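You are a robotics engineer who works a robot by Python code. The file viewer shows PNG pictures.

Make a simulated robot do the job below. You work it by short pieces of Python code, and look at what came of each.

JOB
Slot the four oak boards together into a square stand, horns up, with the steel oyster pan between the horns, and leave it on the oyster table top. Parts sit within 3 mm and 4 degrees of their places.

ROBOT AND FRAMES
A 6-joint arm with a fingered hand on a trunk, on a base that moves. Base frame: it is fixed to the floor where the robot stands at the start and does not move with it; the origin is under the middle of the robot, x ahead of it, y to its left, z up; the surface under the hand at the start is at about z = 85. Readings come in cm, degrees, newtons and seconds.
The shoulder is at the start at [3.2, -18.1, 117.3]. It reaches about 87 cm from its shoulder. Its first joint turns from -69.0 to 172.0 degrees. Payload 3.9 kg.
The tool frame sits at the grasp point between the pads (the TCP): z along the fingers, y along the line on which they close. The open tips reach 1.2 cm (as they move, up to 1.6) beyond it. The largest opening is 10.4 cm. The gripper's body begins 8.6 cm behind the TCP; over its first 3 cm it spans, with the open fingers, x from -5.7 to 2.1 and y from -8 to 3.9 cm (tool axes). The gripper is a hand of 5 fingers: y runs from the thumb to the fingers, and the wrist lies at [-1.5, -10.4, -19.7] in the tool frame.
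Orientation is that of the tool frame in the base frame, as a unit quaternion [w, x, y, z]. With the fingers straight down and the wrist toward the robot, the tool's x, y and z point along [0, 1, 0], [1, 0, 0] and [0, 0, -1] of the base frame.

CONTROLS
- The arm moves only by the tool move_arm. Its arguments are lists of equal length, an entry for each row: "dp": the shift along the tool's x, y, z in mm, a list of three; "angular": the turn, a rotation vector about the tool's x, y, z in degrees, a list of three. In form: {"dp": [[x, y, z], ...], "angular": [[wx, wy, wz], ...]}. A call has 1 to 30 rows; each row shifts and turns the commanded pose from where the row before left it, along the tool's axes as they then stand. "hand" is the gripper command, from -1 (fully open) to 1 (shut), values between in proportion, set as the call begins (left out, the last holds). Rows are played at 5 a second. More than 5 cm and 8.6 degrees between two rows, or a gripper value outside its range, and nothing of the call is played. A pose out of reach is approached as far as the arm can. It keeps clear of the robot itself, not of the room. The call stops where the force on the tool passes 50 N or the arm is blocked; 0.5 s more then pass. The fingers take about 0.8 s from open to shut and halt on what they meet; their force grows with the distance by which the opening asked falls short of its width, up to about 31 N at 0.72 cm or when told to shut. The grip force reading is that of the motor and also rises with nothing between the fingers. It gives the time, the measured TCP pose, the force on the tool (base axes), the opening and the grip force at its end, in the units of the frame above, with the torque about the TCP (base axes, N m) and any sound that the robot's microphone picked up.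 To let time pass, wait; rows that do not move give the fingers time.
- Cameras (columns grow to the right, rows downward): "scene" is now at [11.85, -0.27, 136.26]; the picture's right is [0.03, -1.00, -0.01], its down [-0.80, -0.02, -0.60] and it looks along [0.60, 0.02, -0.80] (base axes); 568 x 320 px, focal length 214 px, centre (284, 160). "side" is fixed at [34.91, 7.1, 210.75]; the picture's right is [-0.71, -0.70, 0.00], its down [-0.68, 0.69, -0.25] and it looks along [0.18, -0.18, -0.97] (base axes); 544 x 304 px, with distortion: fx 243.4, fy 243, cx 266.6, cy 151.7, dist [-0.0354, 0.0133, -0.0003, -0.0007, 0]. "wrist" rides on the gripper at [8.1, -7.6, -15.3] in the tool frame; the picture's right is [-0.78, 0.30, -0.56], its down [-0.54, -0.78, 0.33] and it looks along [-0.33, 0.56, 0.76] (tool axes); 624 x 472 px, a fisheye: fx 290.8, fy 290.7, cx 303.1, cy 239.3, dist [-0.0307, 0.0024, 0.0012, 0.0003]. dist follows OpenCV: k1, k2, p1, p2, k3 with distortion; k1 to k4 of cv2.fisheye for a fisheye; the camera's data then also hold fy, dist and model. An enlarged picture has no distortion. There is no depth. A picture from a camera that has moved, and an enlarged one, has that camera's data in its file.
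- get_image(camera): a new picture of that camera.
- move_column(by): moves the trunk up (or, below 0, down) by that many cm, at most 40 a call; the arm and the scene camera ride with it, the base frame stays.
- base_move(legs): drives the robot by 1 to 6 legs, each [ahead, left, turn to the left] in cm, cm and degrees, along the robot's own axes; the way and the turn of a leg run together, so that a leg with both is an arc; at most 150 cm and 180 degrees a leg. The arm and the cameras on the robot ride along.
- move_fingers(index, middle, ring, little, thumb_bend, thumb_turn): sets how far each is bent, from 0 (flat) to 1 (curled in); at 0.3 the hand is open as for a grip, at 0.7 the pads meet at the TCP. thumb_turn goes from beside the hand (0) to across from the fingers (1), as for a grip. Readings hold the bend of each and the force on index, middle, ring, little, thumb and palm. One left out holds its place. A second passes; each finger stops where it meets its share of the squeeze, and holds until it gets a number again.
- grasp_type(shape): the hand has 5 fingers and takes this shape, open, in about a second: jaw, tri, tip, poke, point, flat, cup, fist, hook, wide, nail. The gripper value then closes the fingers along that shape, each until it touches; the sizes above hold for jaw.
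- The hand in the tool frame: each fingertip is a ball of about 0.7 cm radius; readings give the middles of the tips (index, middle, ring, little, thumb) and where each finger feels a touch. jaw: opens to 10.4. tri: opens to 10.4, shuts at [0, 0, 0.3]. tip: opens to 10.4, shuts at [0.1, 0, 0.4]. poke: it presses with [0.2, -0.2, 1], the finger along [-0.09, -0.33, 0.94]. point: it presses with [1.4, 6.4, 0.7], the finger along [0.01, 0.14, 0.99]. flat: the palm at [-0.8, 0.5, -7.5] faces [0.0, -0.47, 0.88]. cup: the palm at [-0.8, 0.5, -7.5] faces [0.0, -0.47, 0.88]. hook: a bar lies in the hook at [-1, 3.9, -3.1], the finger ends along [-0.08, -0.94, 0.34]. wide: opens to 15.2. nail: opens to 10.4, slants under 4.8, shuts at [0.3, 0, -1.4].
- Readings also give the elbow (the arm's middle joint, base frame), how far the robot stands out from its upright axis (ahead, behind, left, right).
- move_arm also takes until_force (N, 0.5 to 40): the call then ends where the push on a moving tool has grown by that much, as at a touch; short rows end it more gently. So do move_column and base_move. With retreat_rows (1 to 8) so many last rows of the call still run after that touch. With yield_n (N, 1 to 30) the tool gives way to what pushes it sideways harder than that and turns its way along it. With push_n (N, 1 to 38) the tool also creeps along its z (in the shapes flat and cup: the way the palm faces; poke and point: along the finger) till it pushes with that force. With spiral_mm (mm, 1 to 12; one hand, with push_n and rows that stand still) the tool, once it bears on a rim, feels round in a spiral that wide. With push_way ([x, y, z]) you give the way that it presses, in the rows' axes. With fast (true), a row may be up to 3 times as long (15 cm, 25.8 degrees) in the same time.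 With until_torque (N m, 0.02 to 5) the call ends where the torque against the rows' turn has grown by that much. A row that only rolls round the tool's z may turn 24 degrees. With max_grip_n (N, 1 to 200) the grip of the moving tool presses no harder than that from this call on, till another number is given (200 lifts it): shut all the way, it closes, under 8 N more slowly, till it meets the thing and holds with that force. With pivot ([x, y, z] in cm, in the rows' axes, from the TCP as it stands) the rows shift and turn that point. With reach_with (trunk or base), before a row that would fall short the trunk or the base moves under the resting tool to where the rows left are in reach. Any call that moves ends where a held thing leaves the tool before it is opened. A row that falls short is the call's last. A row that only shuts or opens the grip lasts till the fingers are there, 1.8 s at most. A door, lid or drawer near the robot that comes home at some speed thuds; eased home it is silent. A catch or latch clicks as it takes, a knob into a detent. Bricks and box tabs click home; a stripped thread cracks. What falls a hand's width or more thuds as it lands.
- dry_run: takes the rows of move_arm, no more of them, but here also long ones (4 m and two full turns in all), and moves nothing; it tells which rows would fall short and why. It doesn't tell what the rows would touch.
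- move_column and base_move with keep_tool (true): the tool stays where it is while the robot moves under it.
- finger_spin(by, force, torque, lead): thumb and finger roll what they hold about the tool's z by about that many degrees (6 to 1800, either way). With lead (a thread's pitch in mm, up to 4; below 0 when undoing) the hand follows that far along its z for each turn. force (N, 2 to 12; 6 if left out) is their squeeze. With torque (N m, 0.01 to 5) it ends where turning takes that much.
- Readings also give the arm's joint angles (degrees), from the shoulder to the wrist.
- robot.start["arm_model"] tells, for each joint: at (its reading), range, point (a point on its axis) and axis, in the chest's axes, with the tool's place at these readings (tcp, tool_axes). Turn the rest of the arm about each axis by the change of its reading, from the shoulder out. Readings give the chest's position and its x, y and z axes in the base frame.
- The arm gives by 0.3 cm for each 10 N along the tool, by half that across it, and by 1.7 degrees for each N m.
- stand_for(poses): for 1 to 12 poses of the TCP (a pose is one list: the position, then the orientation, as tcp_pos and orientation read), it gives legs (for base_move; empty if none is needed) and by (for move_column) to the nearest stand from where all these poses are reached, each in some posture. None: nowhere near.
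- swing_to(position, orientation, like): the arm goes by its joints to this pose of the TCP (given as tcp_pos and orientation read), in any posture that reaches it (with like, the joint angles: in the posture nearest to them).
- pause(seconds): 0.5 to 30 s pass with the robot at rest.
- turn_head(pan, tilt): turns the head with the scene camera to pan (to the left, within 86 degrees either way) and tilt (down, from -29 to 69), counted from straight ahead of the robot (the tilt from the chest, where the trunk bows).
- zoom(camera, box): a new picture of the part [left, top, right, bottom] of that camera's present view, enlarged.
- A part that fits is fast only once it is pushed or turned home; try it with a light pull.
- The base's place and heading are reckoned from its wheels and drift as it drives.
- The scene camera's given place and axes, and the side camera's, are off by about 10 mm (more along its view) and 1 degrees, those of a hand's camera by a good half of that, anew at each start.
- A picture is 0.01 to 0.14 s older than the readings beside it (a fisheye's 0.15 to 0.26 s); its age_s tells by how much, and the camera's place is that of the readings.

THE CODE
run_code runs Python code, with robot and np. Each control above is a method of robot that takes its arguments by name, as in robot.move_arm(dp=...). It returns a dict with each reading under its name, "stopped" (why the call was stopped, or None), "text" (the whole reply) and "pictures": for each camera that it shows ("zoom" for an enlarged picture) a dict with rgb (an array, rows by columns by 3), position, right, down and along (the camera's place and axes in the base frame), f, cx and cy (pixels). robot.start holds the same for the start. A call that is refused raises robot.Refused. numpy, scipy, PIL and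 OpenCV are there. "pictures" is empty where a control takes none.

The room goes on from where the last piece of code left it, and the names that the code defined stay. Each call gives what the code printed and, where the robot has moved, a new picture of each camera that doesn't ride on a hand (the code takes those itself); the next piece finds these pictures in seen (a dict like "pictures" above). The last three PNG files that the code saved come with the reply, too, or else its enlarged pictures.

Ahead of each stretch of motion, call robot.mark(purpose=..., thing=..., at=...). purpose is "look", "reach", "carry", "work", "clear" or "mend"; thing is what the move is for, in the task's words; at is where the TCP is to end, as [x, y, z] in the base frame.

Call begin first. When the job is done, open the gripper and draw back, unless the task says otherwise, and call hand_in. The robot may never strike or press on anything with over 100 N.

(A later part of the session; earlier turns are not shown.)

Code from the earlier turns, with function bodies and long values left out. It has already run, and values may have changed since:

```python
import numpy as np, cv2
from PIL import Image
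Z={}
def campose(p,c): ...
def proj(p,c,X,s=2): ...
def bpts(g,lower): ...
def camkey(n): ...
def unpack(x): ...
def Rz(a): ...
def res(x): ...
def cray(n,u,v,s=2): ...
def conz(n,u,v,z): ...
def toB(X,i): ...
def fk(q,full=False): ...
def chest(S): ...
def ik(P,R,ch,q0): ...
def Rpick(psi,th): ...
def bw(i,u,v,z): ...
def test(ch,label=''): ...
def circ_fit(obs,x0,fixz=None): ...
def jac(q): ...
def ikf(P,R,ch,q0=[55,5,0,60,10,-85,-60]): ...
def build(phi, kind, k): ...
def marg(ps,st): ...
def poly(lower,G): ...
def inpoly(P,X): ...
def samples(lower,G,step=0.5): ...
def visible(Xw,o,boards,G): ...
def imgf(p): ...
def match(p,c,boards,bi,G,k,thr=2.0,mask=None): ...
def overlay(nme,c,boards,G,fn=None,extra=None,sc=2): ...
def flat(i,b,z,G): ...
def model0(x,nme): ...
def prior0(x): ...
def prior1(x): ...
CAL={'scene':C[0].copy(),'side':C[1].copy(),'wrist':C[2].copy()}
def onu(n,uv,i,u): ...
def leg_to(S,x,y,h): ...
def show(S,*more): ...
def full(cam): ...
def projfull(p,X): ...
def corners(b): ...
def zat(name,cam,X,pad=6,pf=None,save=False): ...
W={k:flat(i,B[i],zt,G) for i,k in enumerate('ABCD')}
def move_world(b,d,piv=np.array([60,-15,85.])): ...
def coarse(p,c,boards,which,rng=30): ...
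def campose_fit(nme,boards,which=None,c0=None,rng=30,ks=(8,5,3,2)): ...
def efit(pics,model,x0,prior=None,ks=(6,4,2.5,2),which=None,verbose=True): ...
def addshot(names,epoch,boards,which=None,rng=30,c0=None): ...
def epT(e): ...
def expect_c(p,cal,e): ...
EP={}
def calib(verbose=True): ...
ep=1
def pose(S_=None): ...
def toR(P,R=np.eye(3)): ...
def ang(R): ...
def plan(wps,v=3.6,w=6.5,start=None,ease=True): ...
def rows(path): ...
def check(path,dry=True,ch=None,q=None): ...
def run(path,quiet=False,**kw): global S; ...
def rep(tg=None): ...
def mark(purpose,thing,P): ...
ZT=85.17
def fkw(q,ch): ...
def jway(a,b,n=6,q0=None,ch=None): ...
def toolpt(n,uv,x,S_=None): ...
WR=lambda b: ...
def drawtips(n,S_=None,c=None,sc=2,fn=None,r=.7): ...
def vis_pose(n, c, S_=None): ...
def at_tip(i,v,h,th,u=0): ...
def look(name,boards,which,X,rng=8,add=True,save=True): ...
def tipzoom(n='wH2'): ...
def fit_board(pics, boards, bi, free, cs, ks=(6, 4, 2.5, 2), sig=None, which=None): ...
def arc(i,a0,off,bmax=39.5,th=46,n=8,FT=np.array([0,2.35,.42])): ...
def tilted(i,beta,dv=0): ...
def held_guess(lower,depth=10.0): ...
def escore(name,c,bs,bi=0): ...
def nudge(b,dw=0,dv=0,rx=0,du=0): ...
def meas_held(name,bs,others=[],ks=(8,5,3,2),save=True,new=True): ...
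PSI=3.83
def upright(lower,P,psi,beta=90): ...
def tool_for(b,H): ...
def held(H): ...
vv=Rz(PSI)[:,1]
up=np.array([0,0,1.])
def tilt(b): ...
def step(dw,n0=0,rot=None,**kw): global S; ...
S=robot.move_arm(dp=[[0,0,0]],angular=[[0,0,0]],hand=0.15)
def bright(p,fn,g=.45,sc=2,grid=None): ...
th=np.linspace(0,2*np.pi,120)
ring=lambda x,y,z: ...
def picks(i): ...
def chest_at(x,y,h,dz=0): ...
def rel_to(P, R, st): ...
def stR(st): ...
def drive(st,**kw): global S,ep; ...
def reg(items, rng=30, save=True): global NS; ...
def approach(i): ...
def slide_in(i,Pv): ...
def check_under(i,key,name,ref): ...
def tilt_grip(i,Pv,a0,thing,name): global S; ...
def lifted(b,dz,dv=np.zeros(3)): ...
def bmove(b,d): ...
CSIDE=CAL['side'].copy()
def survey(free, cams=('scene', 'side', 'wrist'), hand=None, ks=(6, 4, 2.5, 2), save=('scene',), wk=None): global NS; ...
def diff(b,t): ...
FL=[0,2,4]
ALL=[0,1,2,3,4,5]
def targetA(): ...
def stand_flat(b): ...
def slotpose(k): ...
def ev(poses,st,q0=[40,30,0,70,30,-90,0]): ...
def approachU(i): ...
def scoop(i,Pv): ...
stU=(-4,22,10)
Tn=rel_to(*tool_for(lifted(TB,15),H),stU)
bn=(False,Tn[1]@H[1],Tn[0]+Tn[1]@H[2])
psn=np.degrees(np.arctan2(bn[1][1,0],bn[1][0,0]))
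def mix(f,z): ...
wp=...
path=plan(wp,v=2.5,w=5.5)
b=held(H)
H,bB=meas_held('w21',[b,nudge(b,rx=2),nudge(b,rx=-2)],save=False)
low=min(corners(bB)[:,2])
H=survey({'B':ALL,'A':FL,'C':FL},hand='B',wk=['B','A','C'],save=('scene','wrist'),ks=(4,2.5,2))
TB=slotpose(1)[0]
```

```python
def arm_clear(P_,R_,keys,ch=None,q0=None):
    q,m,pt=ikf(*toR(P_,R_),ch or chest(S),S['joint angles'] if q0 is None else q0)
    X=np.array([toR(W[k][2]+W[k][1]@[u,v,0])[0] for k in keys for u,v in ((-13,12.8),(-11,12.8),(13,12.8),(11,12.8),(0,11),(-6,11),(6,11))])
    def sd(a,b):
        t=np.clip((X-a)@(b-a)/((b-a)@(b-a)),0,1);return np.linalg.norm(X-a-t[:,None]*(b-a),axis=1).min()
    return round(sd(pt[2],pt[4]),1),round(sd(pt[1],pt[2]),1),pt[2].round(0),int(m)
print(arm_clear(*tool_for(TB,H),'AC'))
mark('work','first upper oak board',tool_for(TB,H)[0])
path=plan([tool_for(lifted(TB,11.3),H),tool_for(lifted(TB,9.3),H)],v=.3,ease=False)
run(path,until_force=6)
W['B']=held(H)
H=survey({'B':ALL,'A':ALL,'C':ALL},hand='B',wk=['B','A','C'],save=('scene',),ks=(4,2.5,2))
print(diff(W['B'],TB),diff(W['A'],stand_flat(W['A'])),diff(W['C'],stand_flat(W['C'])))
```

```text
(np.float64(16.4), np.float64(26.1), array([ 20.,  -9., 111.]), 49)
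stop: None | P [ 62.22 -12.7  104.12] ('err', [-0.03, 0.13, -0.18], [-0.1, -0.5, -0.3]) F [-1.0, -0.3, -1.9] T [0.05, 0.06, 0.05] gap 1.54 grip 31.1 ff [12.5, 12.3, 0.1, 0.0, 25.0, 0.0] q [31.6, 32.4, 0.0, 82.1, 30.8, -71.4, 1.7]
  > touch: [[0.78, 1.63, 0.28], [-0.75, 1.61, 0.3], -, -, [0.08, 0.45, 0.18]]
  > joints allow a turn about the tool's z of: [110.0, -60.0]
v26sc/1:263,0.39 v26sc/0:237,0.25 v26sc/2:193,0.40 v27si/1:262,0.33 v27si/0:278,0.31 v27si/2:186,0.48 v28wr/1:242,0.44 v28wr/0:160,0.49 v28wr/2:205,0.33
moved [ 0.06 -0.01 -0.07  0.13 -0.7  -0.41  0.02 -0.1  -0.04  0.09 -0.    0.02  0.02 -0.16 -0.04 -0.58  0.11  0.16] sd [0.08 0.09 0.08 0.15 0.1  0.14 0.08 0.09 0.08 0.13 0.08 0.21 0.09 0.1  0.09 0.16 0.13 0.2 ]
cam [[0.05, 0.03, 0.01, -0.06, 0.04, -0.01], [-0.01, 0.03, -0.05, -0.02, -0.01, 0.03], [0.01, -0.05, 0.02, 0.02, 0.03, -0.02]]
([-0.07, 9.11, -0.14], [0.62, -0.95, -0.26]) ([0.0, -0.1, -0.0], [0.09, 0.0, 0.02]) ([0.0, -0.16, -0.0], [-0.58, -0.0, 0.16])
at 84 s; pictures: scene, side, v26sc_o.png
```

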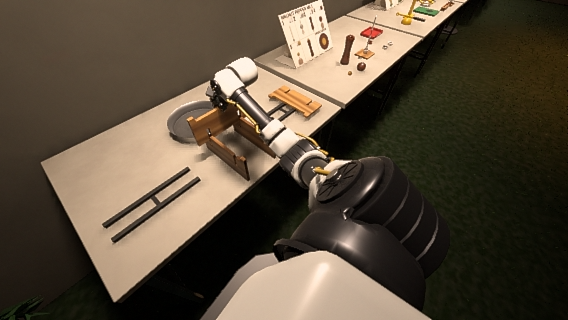

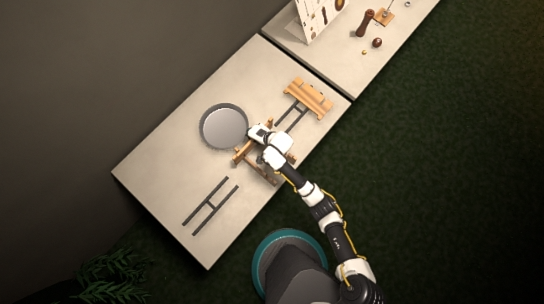

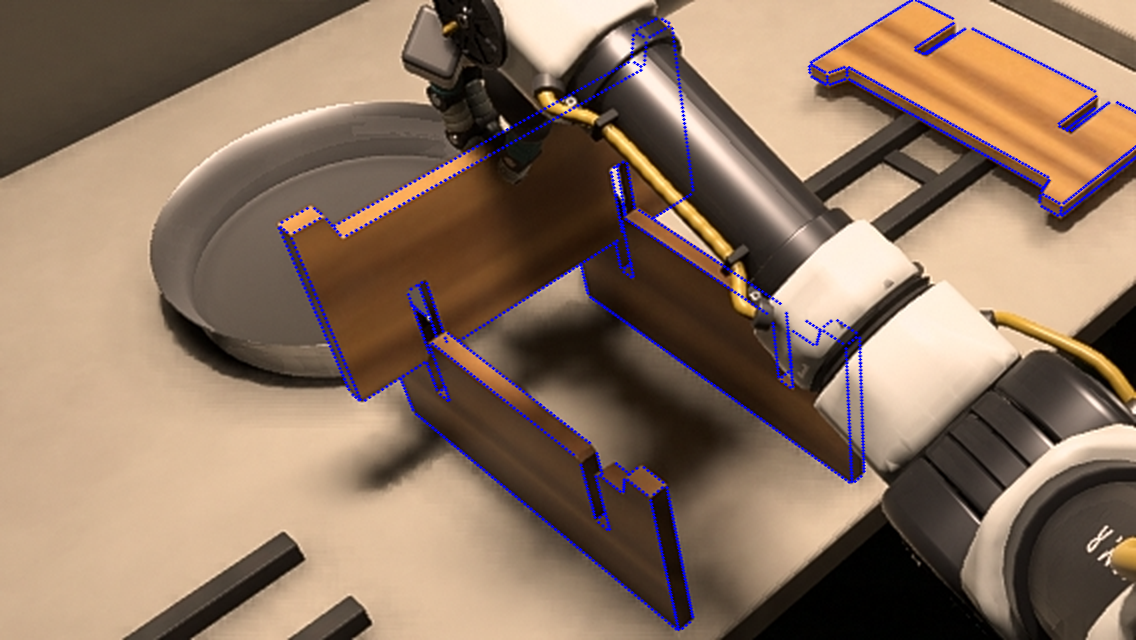

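```python
W['A']=stand_flat(W['A']);W['C']=stand_flat(W['C']);TB=slotpose(1)[0]
path=plan([tool_for(lifted(TB,7.5),H),tool_for(lifted(TB,.8),H)],v=.5,ease=False);path+=plan([tool_for(lifted(TB,-.3),H)],v=.25,start=path[-1],ease=False)[1:]
run(path,until_force=10)
W['B']=held(H)
H=survey({'B':ALL,'A':FL,'C':FL},hand='B',wk=['B','A','C'],save=('scene','wrist'),ks=(4,2.5,2))
TB=slotpose(1)[0];print(diff(W['B'],TB),slotpose(1)[1],slotpose(-1)[1],diff(W['A'],targetA()))
```

```text
stop: None | P [ 62.09 -12.67  94.92] ('err', [-0.12, 0.06, 0.2], [0.2, -0.1, 0.1]) F [0.3, 0.7, 1.3] T [0.0, 0.02, 0.03] gap 1.55 grip 31.3 ff [12.9, 12.7, 0.1, 0.0, 25.5, 0.1] q [28.5, 28.7, 0.0, 71.4, 30.5, -59.2, -4.7]
  > touch: [[0.91, 1.57, 0.21], [-0.85, 1.51, 0.21], -, -, [-0.01, 0.42, 0.12]]
  > joints allow a turn about the tool's z of: [100.0, -40.0]
v29sc/1:204,0.42 v29sc/0:247,0.25 v29sc/2:110,0.52 v30si/1:243,0.33 v30si/0:277,0.32 v30si/2:180,0.38 v31wr/1:173,0.37 v31wr/0:123,0.45 v31wr/2:184,0.55
moved [-0.01  0.11 -0.07  0.22  0.72  0.31 -0.13 -0.03  0.01  0.05 -0.16  0.06] sd [0.08 0.04 0.08 0.14 0.1  0.14 0.08 0.08 0.07 0.08 0.08 0.11]
cam [[-0.01, 0.0, 0.02, -0.03, 0.0, 0.01], [-0.05, 0.04, -0.11, -0.0, -0.03, 0.03], [0.11, -0.03, -0.11, -0.01, -0.04, -0.04]]
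([0.01, 0.01, -0.04], [0.38, 0.12, 0.09]) 15.030718282045157 15.02863941525009 ([-0.26, 0.0, -0.03], [-0.0, 0.01, 0.0])
at 89 s; pictures: scene, side, v29sc_o.png, v31wr_o.png
```

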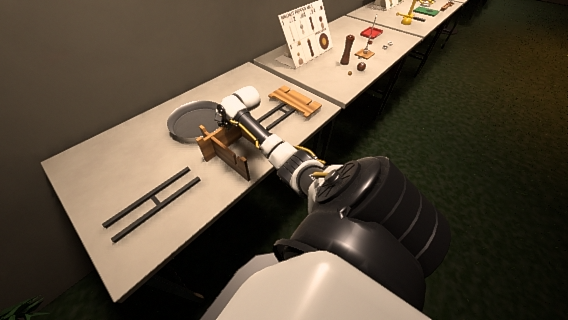

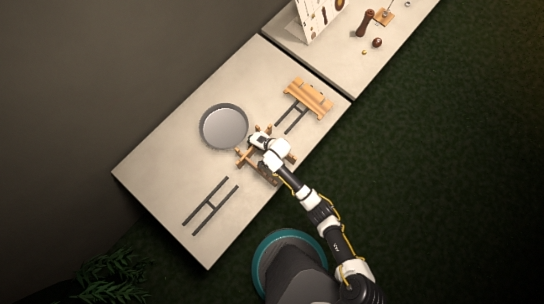

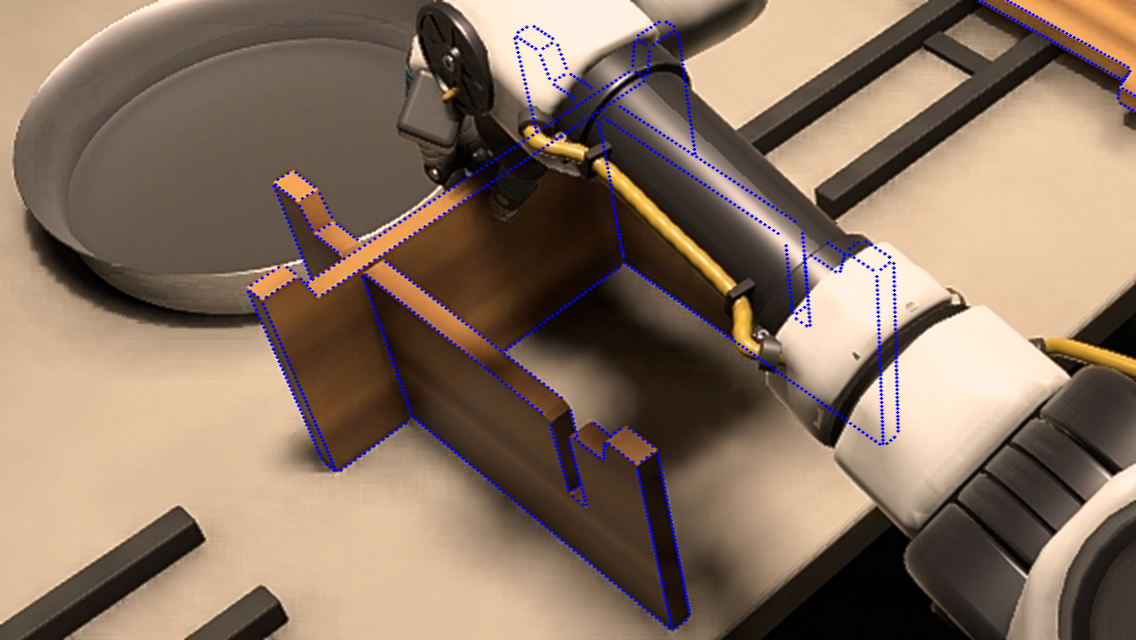

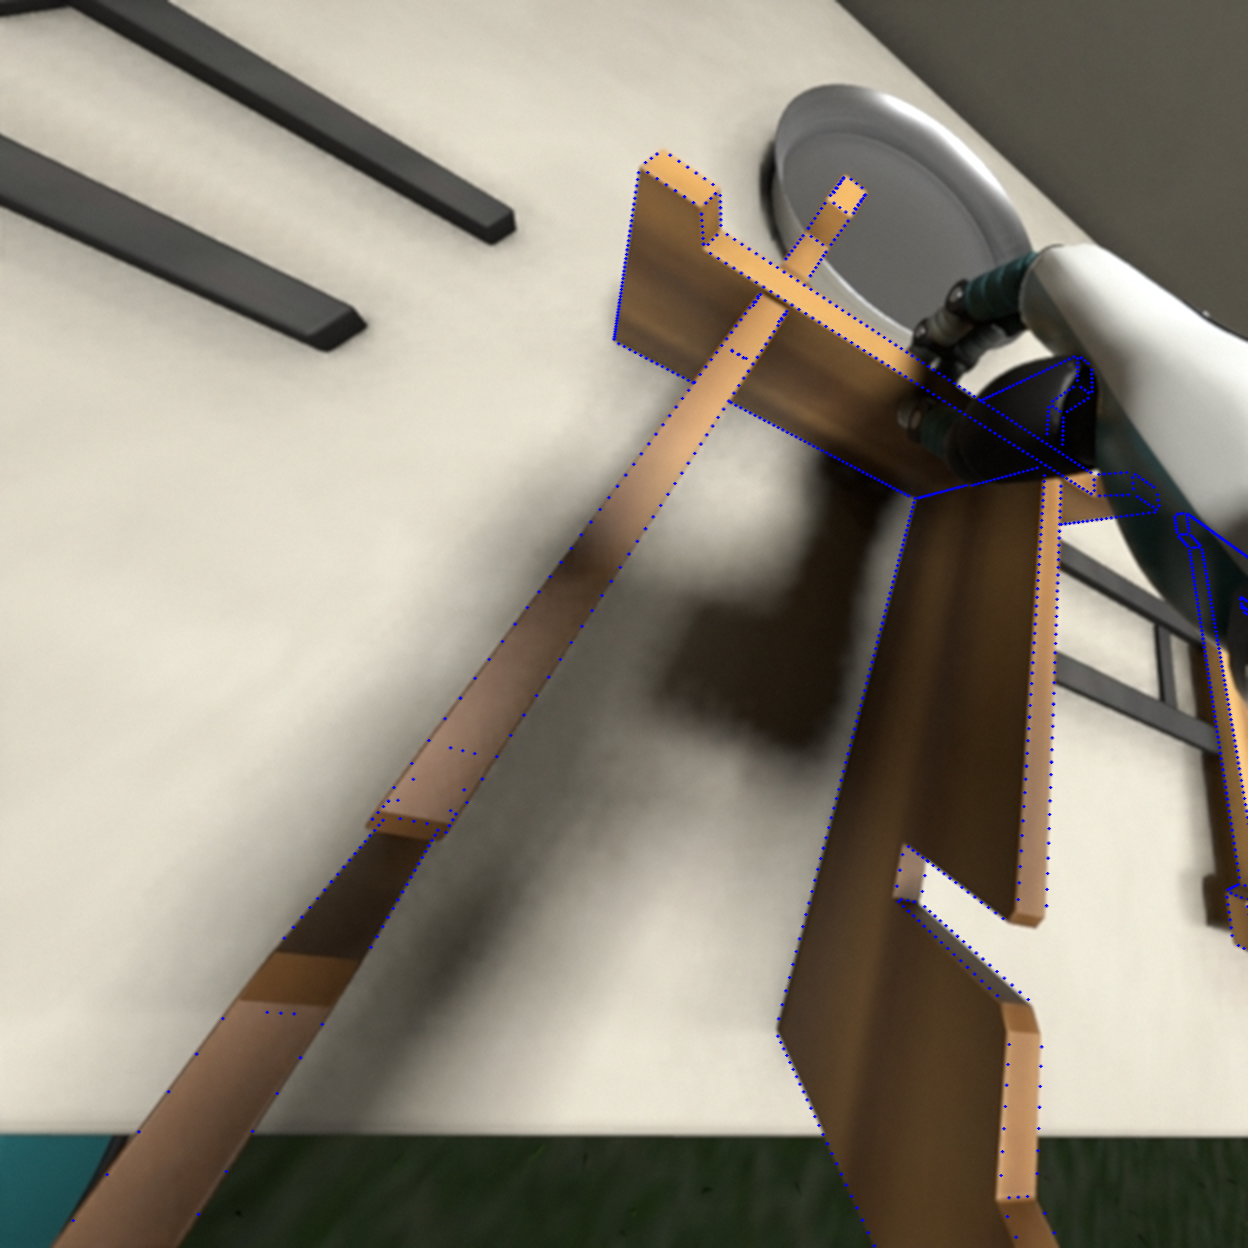

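```python
P,R=pose();n_=R[:,1]*[1,1,0]
mark('clear','first upper oak board',P+8*up)
S=robot.move_arm(dp=[[0,0,0]],angular=[[0,0,0]],hand=0.15);rep()
P,R=pose();run(plan([(P+2.5*up+.7*n_,R),(P+8*up+.7*n_,R)],v=2.5))
W['B']=stand_flat(W['B'])
survey({'B':FL,'A':FL,'C':FL},wk=['B','A','C'],save=('wrist',),ks=(5,3,2))
print(diff(W['B'],slotpose(1)[0]),slotpose(1)[1],slotpose(-1)[1],diff(W['A'],targetA()))
def picksU(i): return [at_tip(i,13.6,6.5,54),at_tip(i,10.15,.79,46),(bw(i,0,6.6,94.8),Rpick(3.85,46)),(bw(i,0,8,99),Rpick(-8,65))]
for h in (5,15,25):
    print(h,[[int(marg(picksU(3),(x,y,h))) for y in (-30,-24,-18,-12,-6)] for x in (-4,0,4,8)])
```

```text
stop: None | P [ 62.11 -12.7   94.92]  F [-0.1, 0.5, 0.1] T [0.03, 0.01, 0.0] gap 4.41 grip 0.1 ff [0.0, 0.0, 0.0, 0.0, 0.1, 0.0] q [28.7, 28.8, 0.0, 71.1, 30.6, -59.4, -4.9]
  > mean force: [0.0, -0.15, -0.2]
  > joints allow a turn about the tool's z of: [100.0, -50.0]
stop: None | P [ 62.91 -12.79 102.64] ('err', [0.11, -0.16, -0.27], [0.0, 0.0, 0.0]) F [-0.5, 0.3, 0.3] T [-0.02, -0.02, 0.01] gap 4.4 grip 0.0 ff [0.0, 0.0, 0.0, 0.1, 0.0, 0.1] q [33.1, 31.3, 0.0, 77.9, 31.0, -69.8, -1.6]
  > joints allow a turn about the tool's z of: [110.0, -50.0]
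v32sc/1:210,0.38 v32sc/0:245,0.23 v32sc/2:178,0.44 v33si/1:234,0.36 v33si/0:275,0.31 v33si/2:185,0.47 v34wr/1:187,0.38 v34wr/0:150,0.47 v34wr/2:221,0.43
moved [-0.04  0.12  0.04 -0.08 -0.    0.02 -0.08  0.    0.05] sd [0.08 0.08 0.09 0.08 0.08 0.07 0.08 0.08 0.1 ]
cam [[0.04, 0.02, -0.08, -0.04, 0.02, -0.01], [-0.05, 0.05, -0.11, -0.02, -0.0, -0.0], [0.05, -0.01, 0.1, -0.01, -0.04, 0.01]]
([-0.01, -0.0, 0.0], [-0.0, 0.12, 0.0]) 15.02941813404993 15.035786626420014 ([-0.25, 0.0, -0.03], [-0.0, -0.02, 0.0])
5 [[-36, -26, -26, -27, -29], [-22, -35, -25, -33, -26], [6, 6, -2, -21, -23], [2, 3, 5, 9, 10]]
15 [[-25, -25, -32, -24, -27], [-9, -9, -20, -29, -30], [5, 7, 9, 12, -20], [1, 3, 7, 10, 12]]
25 [[-20, -20, -21, -23, -26], [9, 11, 14, 8, -21], [7, 9, 13, 17, 18], [3, 6, 12, 19, 25]]
at 92 s; pictures: scene, side, v34wr_o.png
```

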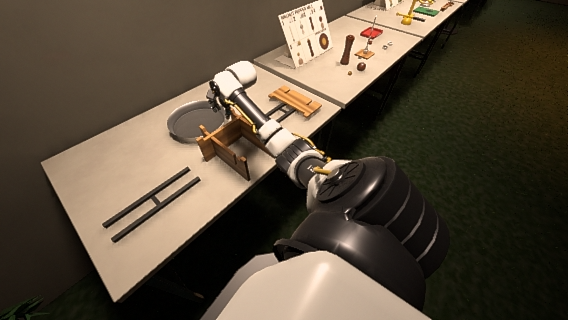

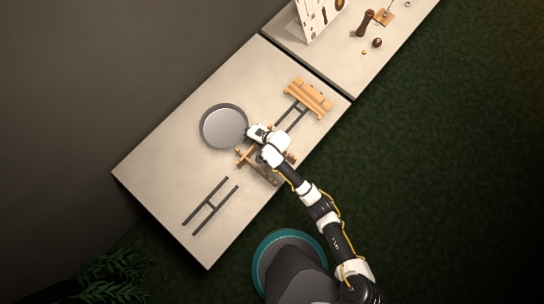

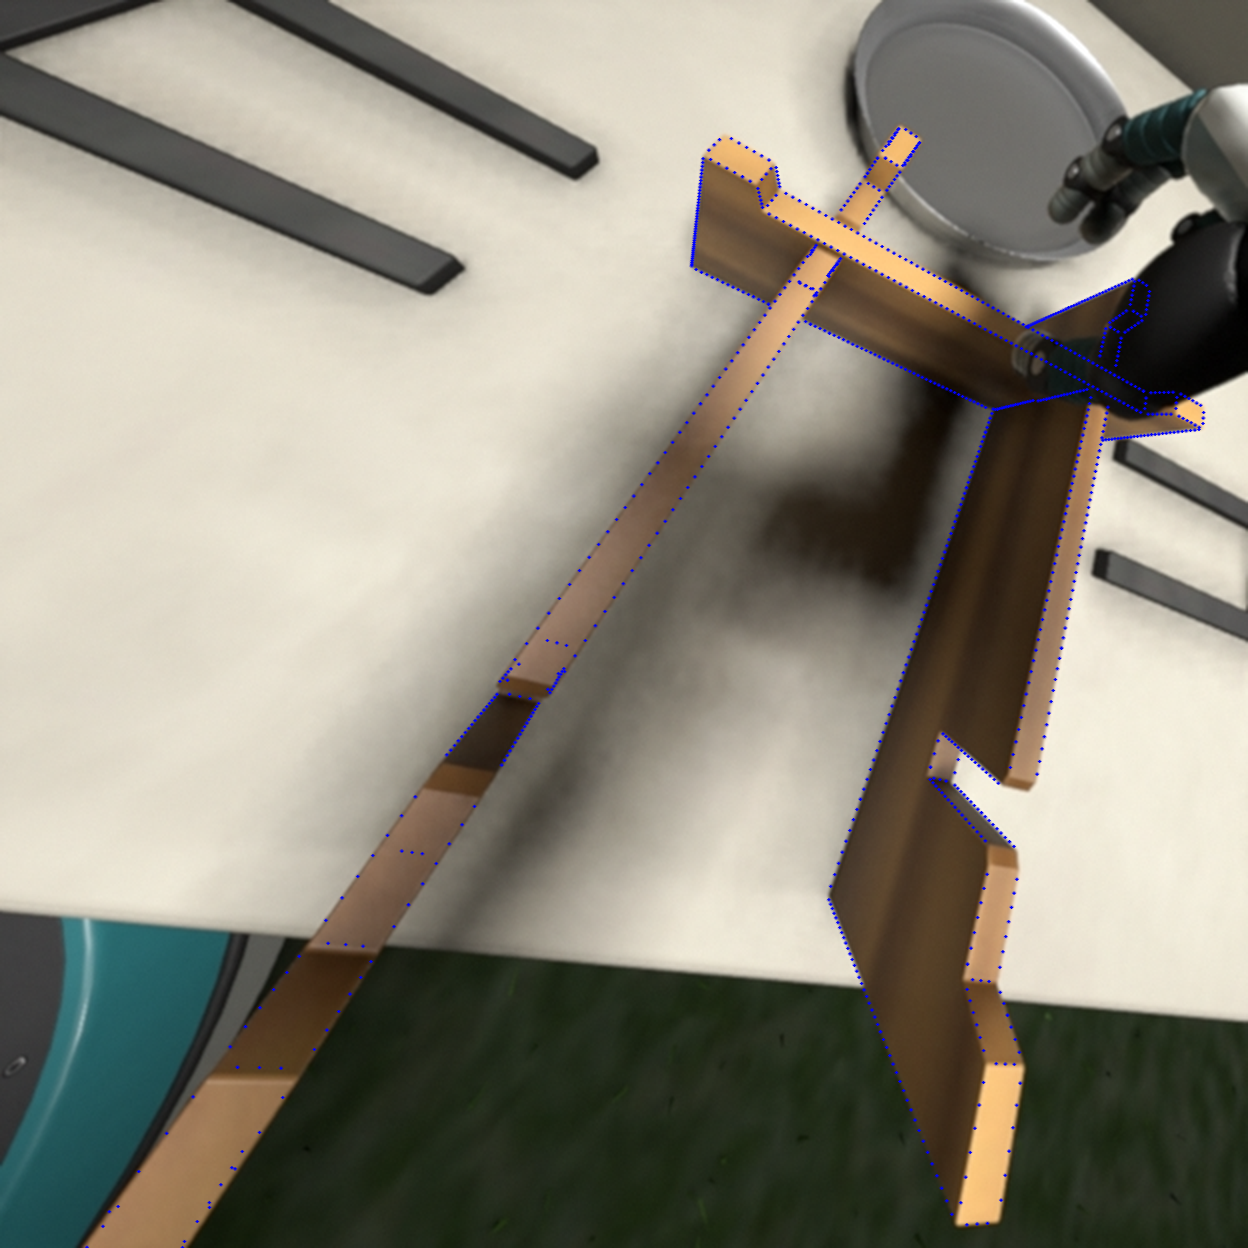

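```python
mark('reach','second upper oak board',bw(3,0,11,88))
drive((5,-7,24))
Image.fromarray(full('wrist')['rgb']).save('w.png')
```

```text
stop: None | P [ 78.52 -23.71 102.82]  F [-0.4, 0.0, 0.5] T [-0.01, 0.02, -0.01] gap 4.4 grip 0.1 ff [0.0, 0.1, 0.1, 0.0, 0.0, 0.0] q [33.2, 31.2, 0.0, 77.7, 31.0, -69.8, -1.7]
[6.17, -7.44, 25.6]
at 96 s; pictures: scene, side, w.png
```

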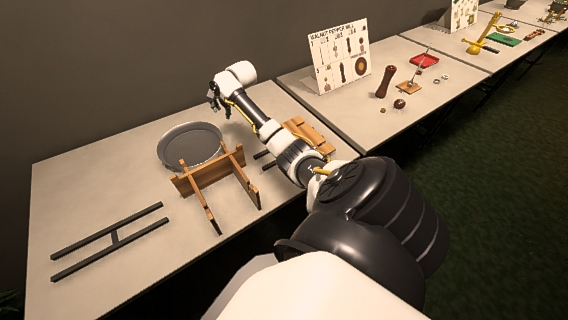

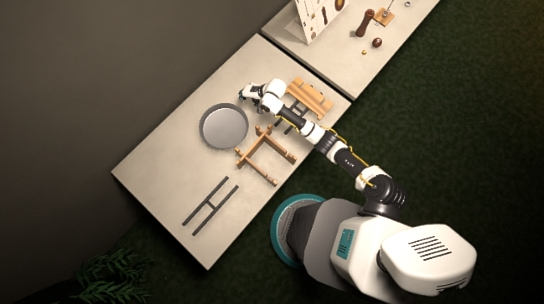

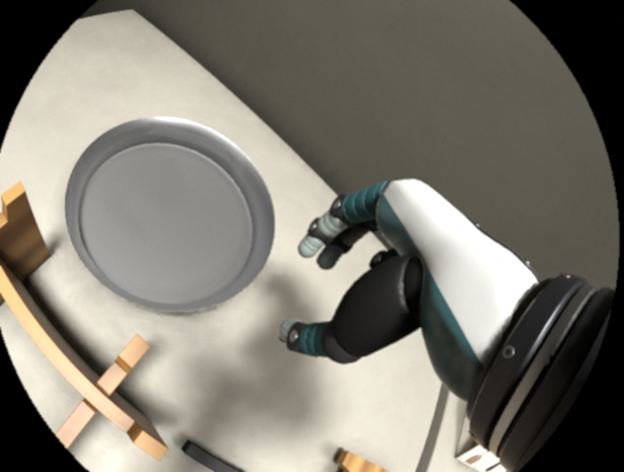

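```python
reg([('scene','ABC'),('scene','D')],save=False)
survey({'B':FL,'A':FL,'C':FL},cams=('scene','side'),save=('scene',),ks=(5,3,2))
print(diff(W['B'],slotpose(1)[0]),slotpose(1)[1],slotpose(-1)[1],diff(W['A'],targetA()))
PC=np.array([83.6,-10.0,ZT]);ring=lambda c,r,z:np.stack([c[0]+r*np.cos(th),c[1]+r*np.sin(th),z+0*th],1)
th=np.linspace(0,2*np.pi,120,endpoint=False)
PANPICS=[]
for cam in ('scene','wrist','side'):
    X=np.vstack([ring(PC,13.2,89.7),ring(PC,12,ZT)]);n='pan0'+cam
    zat(n,cam,X if cam=='side' else np.array([toR(x)[0] for x in X]),pad=3);PANPICS.append((n,CSIDE if cam=='side' else expect_c(Z[n],CAL[cam],EP[ep])))
wp=approachU(3);P,R=pose()
path=plan([(bw(3,5,20,99),Rpick(-25,68))]+wp,v=2.8,w=6);check(path,dry=False);print(np.array([p for p,_ in path]).T)
print([arm_clear(p,r,'ABC')[0] for p,r in path[::3]])
```

```text
r35/0:266,0.34 r35/1:232,0.27 r35/2:249,0.26
['r35'] [-0.29  1.   -2.66 -1.21  1.3   0.33] [0.13 0.19 0.07 0.13 0.1  0.07]
r36/3:200,0.33
['r36'] [-0.87  0.9  -2.72 -1.2   1.58  0.42] [0.61 0.58 0.33 0.34 0.34 0.19]
[[-0.62  0.61 -1.85 -0.97  0.42 -0.61]
 [ 0.02 -0.16  1.2   0.24  0.04 -0.21]
 [-0.22  0.32 -0.11  0.12  0.15 -0.  ]] z -0.124 sd wrist [0.04 0.04 0.06 0.05 0.04 0.06 0.06]
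{5: array([ 0.85,  0.29, -0.13, -0.  , -0.01,  0.82]), 6: array([ 1.12,  0.95, -0.13, -0.  , -0.02,  1.27])}
[('w12', 2.2), ('r3', 1.0), ('r4', 1.6), ('r16', 0.9), ('r17', 1.4), ('w18', 1.5), ('r18', 1.0), ('r19', 0.9), ('r35', 1.7), ('r36', 1.3)]
v37sc/1:231,0.28 v37sc/0:269,0.36 v37sc/2:247,0.27 v38si/1:258,0.29 v38si/0:276,0.29 v38si/2:277,0.29
moved [ 0.06 -0.03 -0.01  0.02  0.05  0.02  0.04  0.04 -0.01] sd [0.11 0.12 0.11 0.11 0.11 0.08 0.12 0.11 0.09]
cam [[0.02, -0.02, -0.01, -0.03, 0.02, 0.01], [-0.04, 0.01, -0.11, -0.01, -0.01, -0.01]]
([0.0, -0.0, 0.0], [-0.0, 0.05, 0.0]) 15.03072641838473 15.027578291712555 ([-0.27, 0.0, -0.03], [-0.0, 0.01, 0.0])
rows 18 margins [45, 43, 40, 36, 33, 29, 26, 23, 21, 19, 18, 16, 16, 16, 17, 18, 21, 25, 26] end q [ 23.  43.   0.  57.  38. -88. -92.] elbow [ 36. -39. 114.]
[[ 78.18  77.63  76.56  75.27  74.02  72.81  71.66  70.55  69.5   68.48  67.52  66.49  65.4   64.4   63.62  63.19  63.16  63.21  63.23]
 [-24.51 -25.26 -26.74 -28.56 -30.35 -32.11 -33.85 -35.55 -37.23 -38.89 -40.52 -42.21 -43.96 -45.65 -47.16 -48.38 -49.19 -49.71 -50.04]
 [102.82 102.8  102.69 102.46 102.14 101.73 101.26 100.73 100.16  99.56  98.95  98.28  97.49  96.54  95.39  94.01  91.99  89.69  88.65]]
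[np.float64(18.8), np.float64(22.0), np.float64(24.6), np.float64(25.8), np.float64(27.0), np.float64(26.6), np.float64(23.7)]
at 96 s; pictures: v37sc_o.png
```

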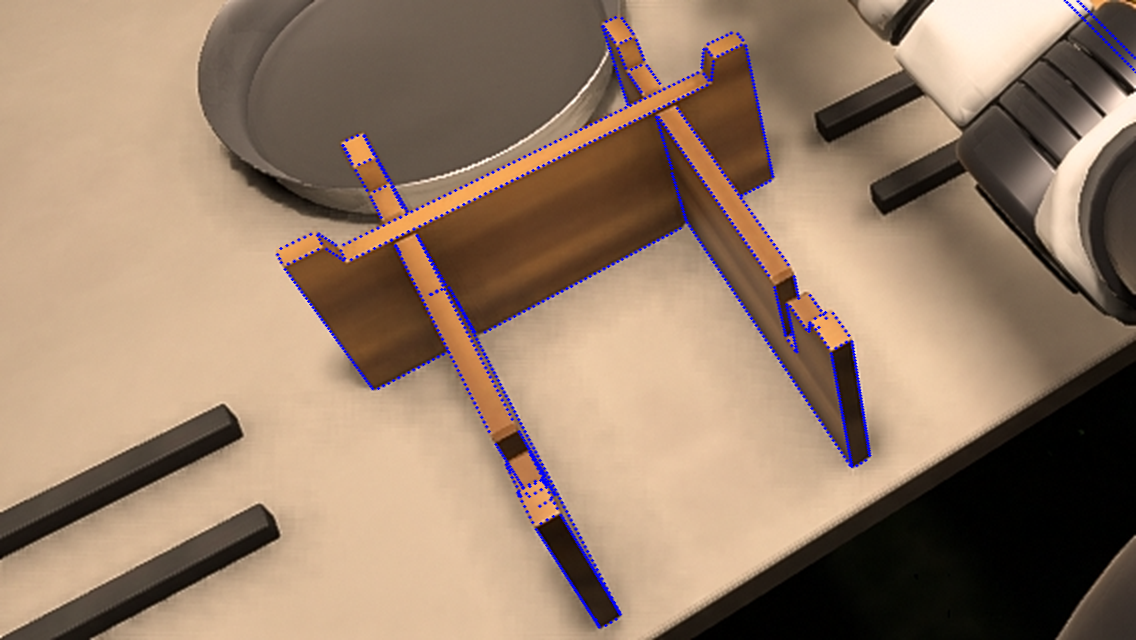

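```python
run(path,hand=0.37)
WL=list(W.values())
Pv,Rv=look('w22',WL,[3],corners(W['D']),save=False)
for t in S['fingertips']: print(toB(Pv+Rv@t,3)-[0,0,ZT])
tipzoom()
```

```text
stop: None | P [ 63.28 -50.04  88.55] ('err', [0.05, 0.01, -0.1], [-0.1, 0.0, 0.2]) F [0.2, -0.2, 0.2] T [0.01, 0.01, 0.01] gap 3.11 grip 0.1 ff [0.1, 0.0, 0.0, 0.1, 0.0, 0.1] q [22.4, 43.4, 0.0, 58.8, 38.2, -88.6, -90.8]
  > joints allow a turn about the tool's z of: [200.0, -20.0]
w22/3:239,0.32
['w22'] [-1.98 -0.14 -0.78 -0.17 -0.24  1.34] [0.05 0.1  0.05 0.24 0.13 0.14]
vision - reading [ 0.04  0.04 -0.06] [-0.    0.09 -0.15]
[-0.69 12.32  1.57]
[ 0.92 12.3   1.44]
[ 2.58 13.48  8.02]
[ 3.69 13.8   8.74]
[0.14 8.62 4.41]
at 100 s; pictures: scene, side, wH2.png
```

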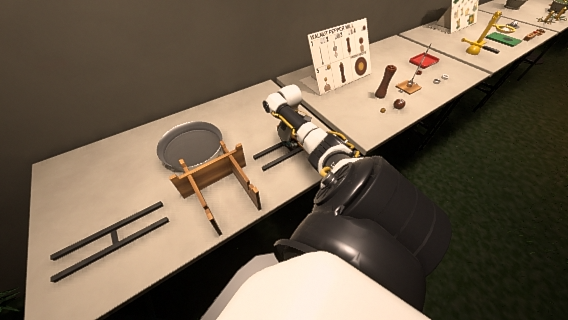

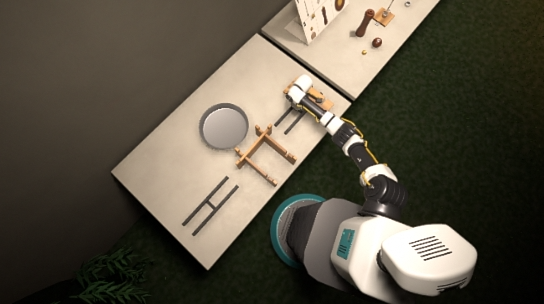

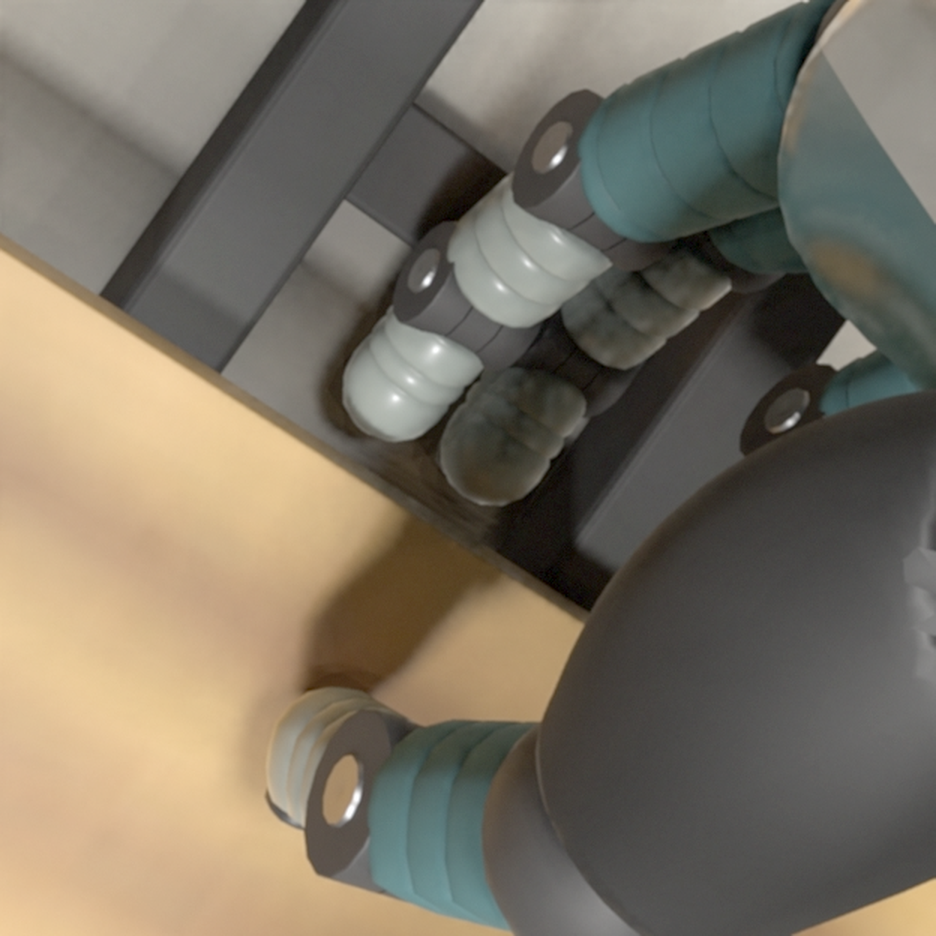

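```python
scoop(3,Pv)
Pv,tp=check_under(3,'D','w23',None)
if tp[:2,1].max()<10.45 and tp[:2,2].max()<1.15:
    H,bD=tilt_grip(3,Pv,10.2,'second upper oak board','w24')
```

```text
stop: None | P [ 63.25 -52.14  88.  ] ('err', [-0.07, -0.15, 0.04], [0.3, -0.4, -0.2]) F [0.2, 1.5, 0.3] T [0.05, 0.02, 0.01] gap 3.17 grip 0.1 ff [0.9, 1.7, 0.0, 0.0, 0.0, 0.1] q [22.6, 42.0, 0.0, 56.2, 31.3, -85.9, -90.9]
  > touch: [[0.91, 2.5, -1.03], [-0.83, 4.19, -0.05], -, -, -]
  > joints allow a turn about the tool's z of: [190.0, -20.0]
w23/3:231,0.33
vision - reading [ 0.15 -0.07 -0.03]
[[-0.85 10.01  0.86]
 [ 0.97  9.88  0.97]
 [ 0.04  6.53  4.09]]
rows 10 margins [30, 29, 27, 26, 25, 24, 23, 22, 22, 21, 21] end q [ 23.  49.   0.  62.  37. -93. -90.] elbow [ 35. -41. 116.]
stop: None | P [ 63.44 -54.05  94.5 ] ('err', [0.08, 0.03, -0.1], [-0.2, 0.1, 0.3]) F [-0.7, 0.4, -0.5] T [0.0, 0.02, 0.02] gap 3.27 grip 0.0 ff [0.8, 0.2, 0.1, 0.0, 0.1, 0.1] q [21.1, 48.9, 0.0, 65.0, 37.4, -93.9, -89.1]
  > touch: [[0.95, 1.71, 0.33], -, -, -, -]
  > joints allow a turn about the tool's z of: [220.0, -30.0]
[175, 176, 175]
in hand: TCP in board [0.05 9.64 1.22] rot vs ideal (tool axes) [ 7.87 -0.36  0.18]
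  tips [[-0.89, 9.59, -1.16], [0.88, 9.58, -1.22], [0.09, 8.91, 3.45]]
stop: None | P [ 63.52 -54.16  94.45]  F [0.5, -0.1, -0.1] T [0.01, 0.04, -0.01] gap 1.58 grip 30.6 ff [11.6, 13.0, 0.0, 0.1, 23.4, 0.1] q [21.2, 48.9, 0.0, 64.6, 37.4, -93.8, -89.4]
  > mean force: [-0.01, 0.5, -0.69]
  > touch: [[0.83, 1.73, 0.34], [-0.82, 1.6, 0.29], -, -, [0.11, 0.51, 0.1]]
  > joints allow a turn about the tool's z of: [220.0, -30.0]
[197, 197, 197]
in hand: TCP in board [0.04 9.74 1.1 ] rot vs ideal (tool axes) [7.05 0.02 1.64]
  tips [[-0.78, 9.82, -1.04], [0.79, 9.7, -1.03], [-0.06, 9.72, 1.16]]
at 106 s; pictures: scene, side, w23_o.png, w24g_o.png
```

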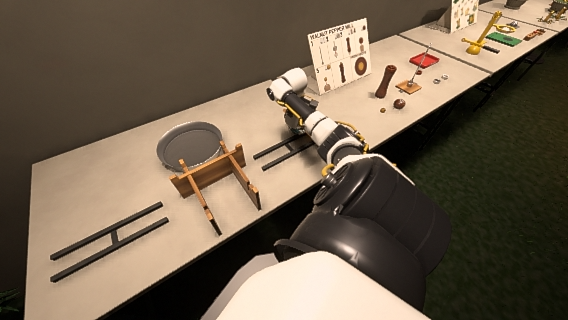

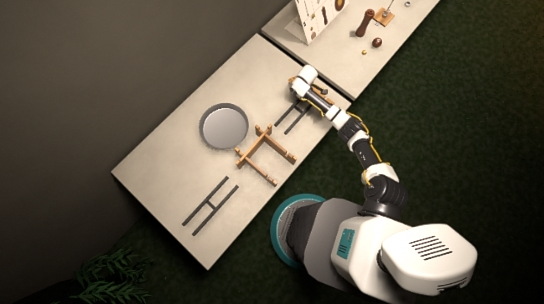

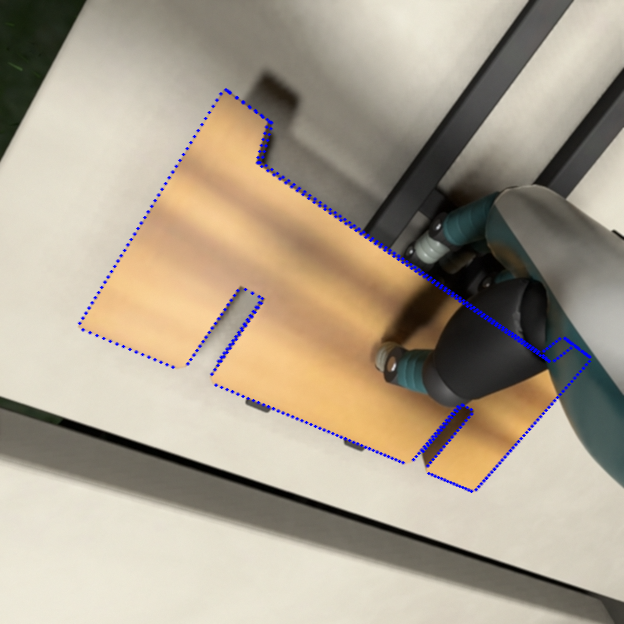

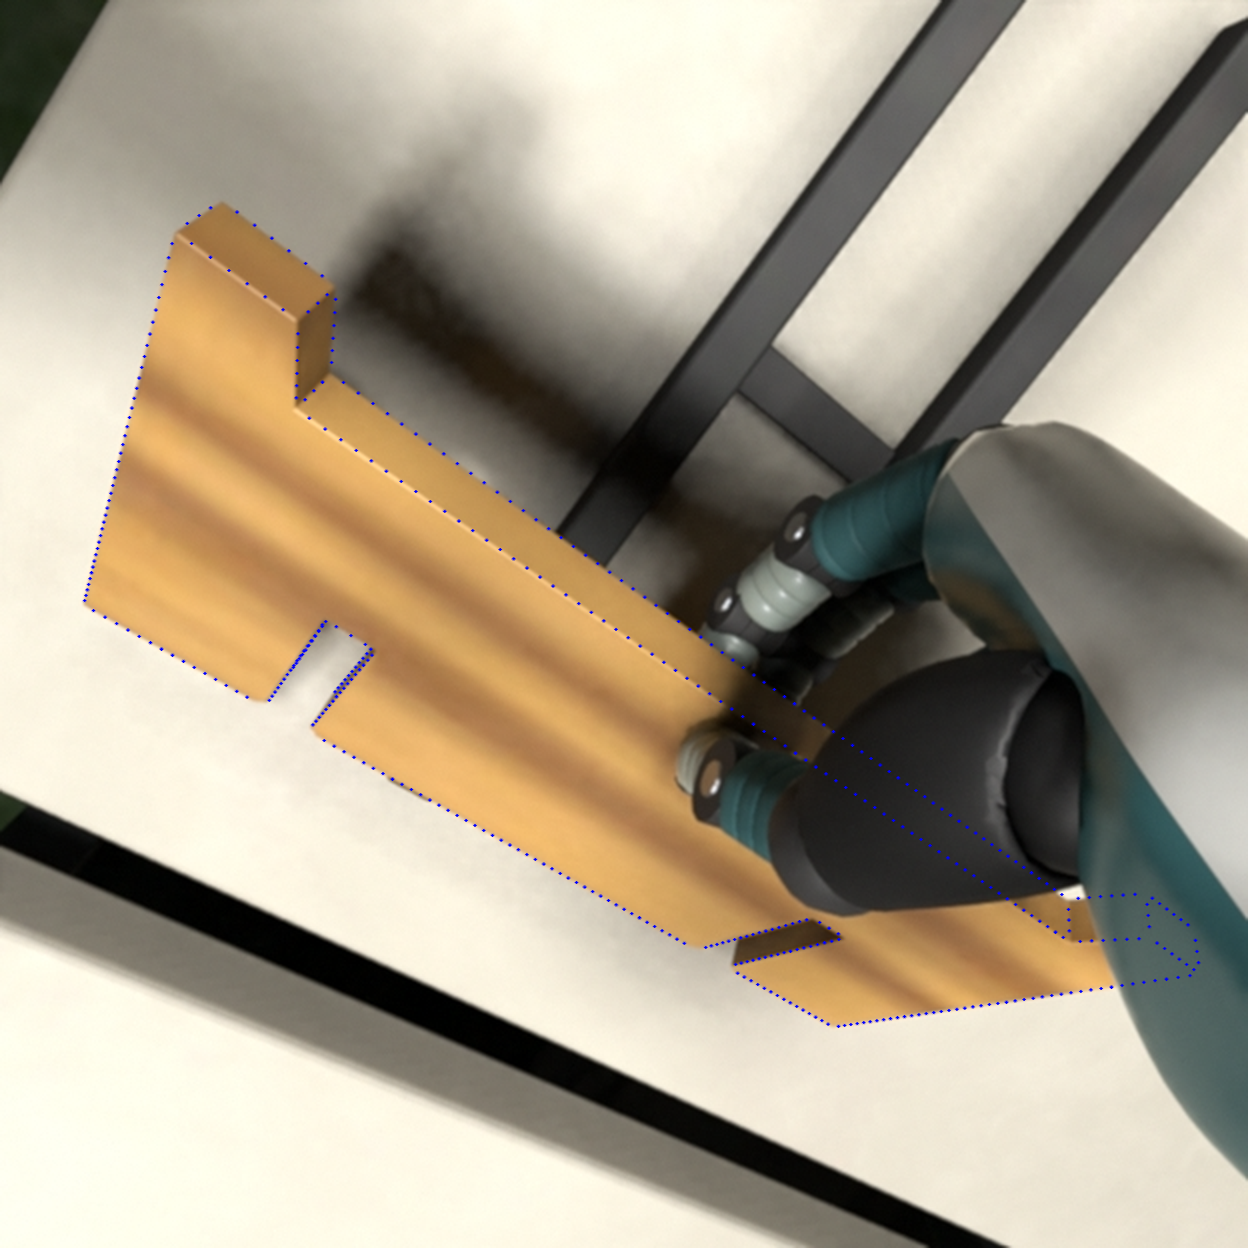

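```python
stN=(-8,26,2);TD=slotpose(-1)[0]
print(ev([tool_for(lifted(TD,dz),H) for dz in (0,8,15)],stN))
Tn=rel_to(*tool_for(lifted(TD,15),H),stN);bn=(False,Tn[1]@H[1],Tn[0]+Tn[1]@H[2]);print(bn[2],np.degrees(np.arctan2(bn[1][1,0],bn[1][0,0])))
def cloud(b,st=1.0):
    U,V=np.meshgrid(np.arange(-13,13.1,st),np.r_[np.arange(0,11.1,st),12,12.8]);X=np.stack([U.ravel(),V.ravel()],1);X=X[(X[:,1]<11.1)|(abs(X[:,0])>10.4)]
    return np.c_[X,0*X[:,0]]@b[1].T+b[2]
from scipy.spatial import cKDTree
tree=cKDTree(np.vstack([cloud(W[k]) for k in 'ABC']))
wp=[tool_for(upright(False,bD[2]+1.2*up+.9*vv,PSI,44),H),tool_for(upright(False,[65,-54,91],-10,62),H),tool_for(upright(False,[67,-44.5,97],-35,80),H),tool_for(upright(False,[69.5,-34,100],-53,88),H),Tn]
path=plan(wp,v=2.8,w=5.5);check(path)
print([round(tree.query(cloud((False,r@H[1],p+r@H[2])))[0].min(),1) for p,r in path])
```

```text
(23, [(array([ 14.65,  32.97,   0.  ,  89.13,  37.18, -60.12,  -5.92]), np.float64(36.86771989332509), array([[ -6.56,  14.72, 134.74],
       [ -6.31,   7.76, 134.77],
       [  4.25,  -9.99, 108.74],
       [ 14.31, -11.35, 108.66],
       [ 34.57, -16.96, 113.22],
       [ 38.38, -16.52, 109.26]])), (array([ 17.65,  38.52,   0.  ,  97.69,  40.15, -69.59,   0.42]), np.float64(28.313420968785067), array([[ -6.56,  14.72, 134.74],
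       [ -6.31,   7.76, 134.77],
       [  5.12, -12.56, 111.08],
       [ 15.08, -13.24, 112.9 ],
       [ 34.58, -16.97, 121.22],
       [ 38.38, -16.53, 117.26]])), (array([ 23.17,  42.47,   0.  , 102.19,  43.59, -77.98,   4.24]), np.float64(23.81479865360147), array([[ -6.56,  14.72, 134.74],
       [ -6.31,   7.76, 134.77],
       [  6.83, -14.23, 113.59],
       [ 16.39, -14.47, 117.  ],
       [ 34.58, -16.97, 128.22],
       [ 38.38, -16.53, 124.26]]))])
[ 72.31 -22.72 100.16] -62.49232915445877
rows 21 margins [21, 20, 18, 16, 16, 15, 15, 15, 16, 18, 22, 28, 34, 42, 39, 32, 28, 25, 24, 23, 24, 24] end q [ 25.  41.   0. 101.  43. -79.   3.] elbow [ 36. -38. 113.]
every row is in reach
fingertips at the last pose, as now bent (base frame): [[74.2, -20.2, 109.9], [75.0, -21.6, 109.9], [72.8, -24.8, 115.9], [73.2, -25.9, 116.4], [72.7, -21.9, 109.9]]
[np.float64(26.7), np.float64(26.6), np.float64(26.4), np.float64(25.9), np.float64(25.2), np.float64(24.1), np.float64(22.9), np.float64(21.8), np.float64(20.6), np.float64(19.4), np.float64(17.9), np.float64(16.0), np.float64(13.7), np.float64(10.7), np.float64(7.1), np.float64(3.8), np.float64(2.2), np.float64(2.3), np.float64(2.5), np.float64(2.2), np.float64(2.3), np.float64(2.6)]
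at 106 s; pictures: scene, side
```

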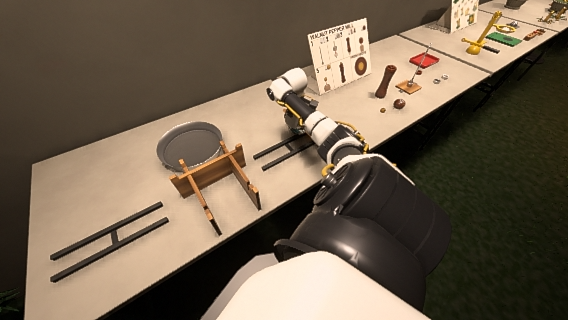

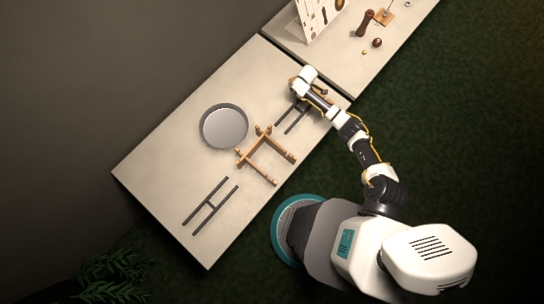

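```python
mark('carry','second upper oak board',tool_for(TD,H)[0])
run(path)
b=held(H);H,bD=meas_held('w25',[b,nudge(b,rx=2),nudge(b,rx=-2)],others=[W[k] for k in 'ABC'],save=False)
low=min(corners(bD)[:,2]);print(low)
if low>99.3 and S['grasp_force']>25:
    drive(stN)
    W['D']=held(H)
    reg([('scene','ABC')])
    W['D']=held(H);print(W['D'][2],TD[2])
```

```text
stop: None | P [ 71.49 -23.18 110.03] ('err', [0.14, 0.08, 0.13], [0.0, 0.5, -0.4]) F [-0.8, 0.4, -3.3] T [-0.05, 0.0, 0.04] gap 1.53 grip 31.4 ff [11.5, 12.9, 0.1, 0.0, 24.4, 0.0] q [24.9, 40.8, 0.0, 102.0, 42.0, -80.1, 4.0]
  > touch: [[0.89, 1.58, 0.32], [-0.9, 1.58, 0.32], -, -, [0.04, 0.41, 0.09]]
  > joints allow a turn about the tool's z of: [110.0, -80.0]
[169, 169, 169]
in hand: TCP in board [-0.07  9.83  1.03] rot vs ideal (tool axes) [ 5.92 -1.03  2.33]
  tips [[-1.03, 9.78, -1.09], [0.65, 9.74, -0.99], [-0.17, 9.82, 1.09]]
100.04663550557677
stop: None | P [ 47.04 -13.04 110.11]  F [0.5, -0.2, -2.3] T [-0.03, 0.06, 0.01] gap 1.54 grip 31.2 ff [11.6, 12.5, 0.0, 0.0, 23.9, 0.0] q [24.9, 40.7, 0.0, 102.1, 42.0, -80.0, 3.9]
  > touch: [[0.81, 1.66, 0.3], [-0.78, 1.62, 0.25], -, -, [0.15, 0.38, 0.09]]
[-8.17, 26.47, 3.1]
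r39/0:205,0.27 r39/1:103,0.34 r39/2:179,0.32
['r39'] [-0.91  0.54 -2.37 -1.2   0.91 -0.12] [0.16 0.22 0.11 0.14 0.11 0.07]
[[-0.61  0.6  -1.86 -0.98  0.42 -0.61]
 [ 0.02 -0.16  1.2   0.24  0.04 -0.21]
 [-0.21  0.31 -0.1   0.12  0.15  0.01]] z -0.126 sd wrist [0.04 0.04 0.06 0.05 0.04 0.06 0.06]
{6: array([ 1.08,  0.93, -0.13, -0.01, -0.02,  1.3 ]), 7: array([ 0.54,  0.27, -0.13, -0.01, -0.01,  0.67])}
[('r4', 1.6), ('r16', 0.9), ('r17', 1.4), ('w18', 1.5), ('r18', 0.9), ('r19', 0.8), ('r35', 1.8), ('r36', 1.2), ('w22', 1.2), ('r39', 1.5)]
[ 48.77 -12.62 100.29] [ 48.2  -13.87  85.17]
at 114 s; pictures: scene, side, r39_o.png
```

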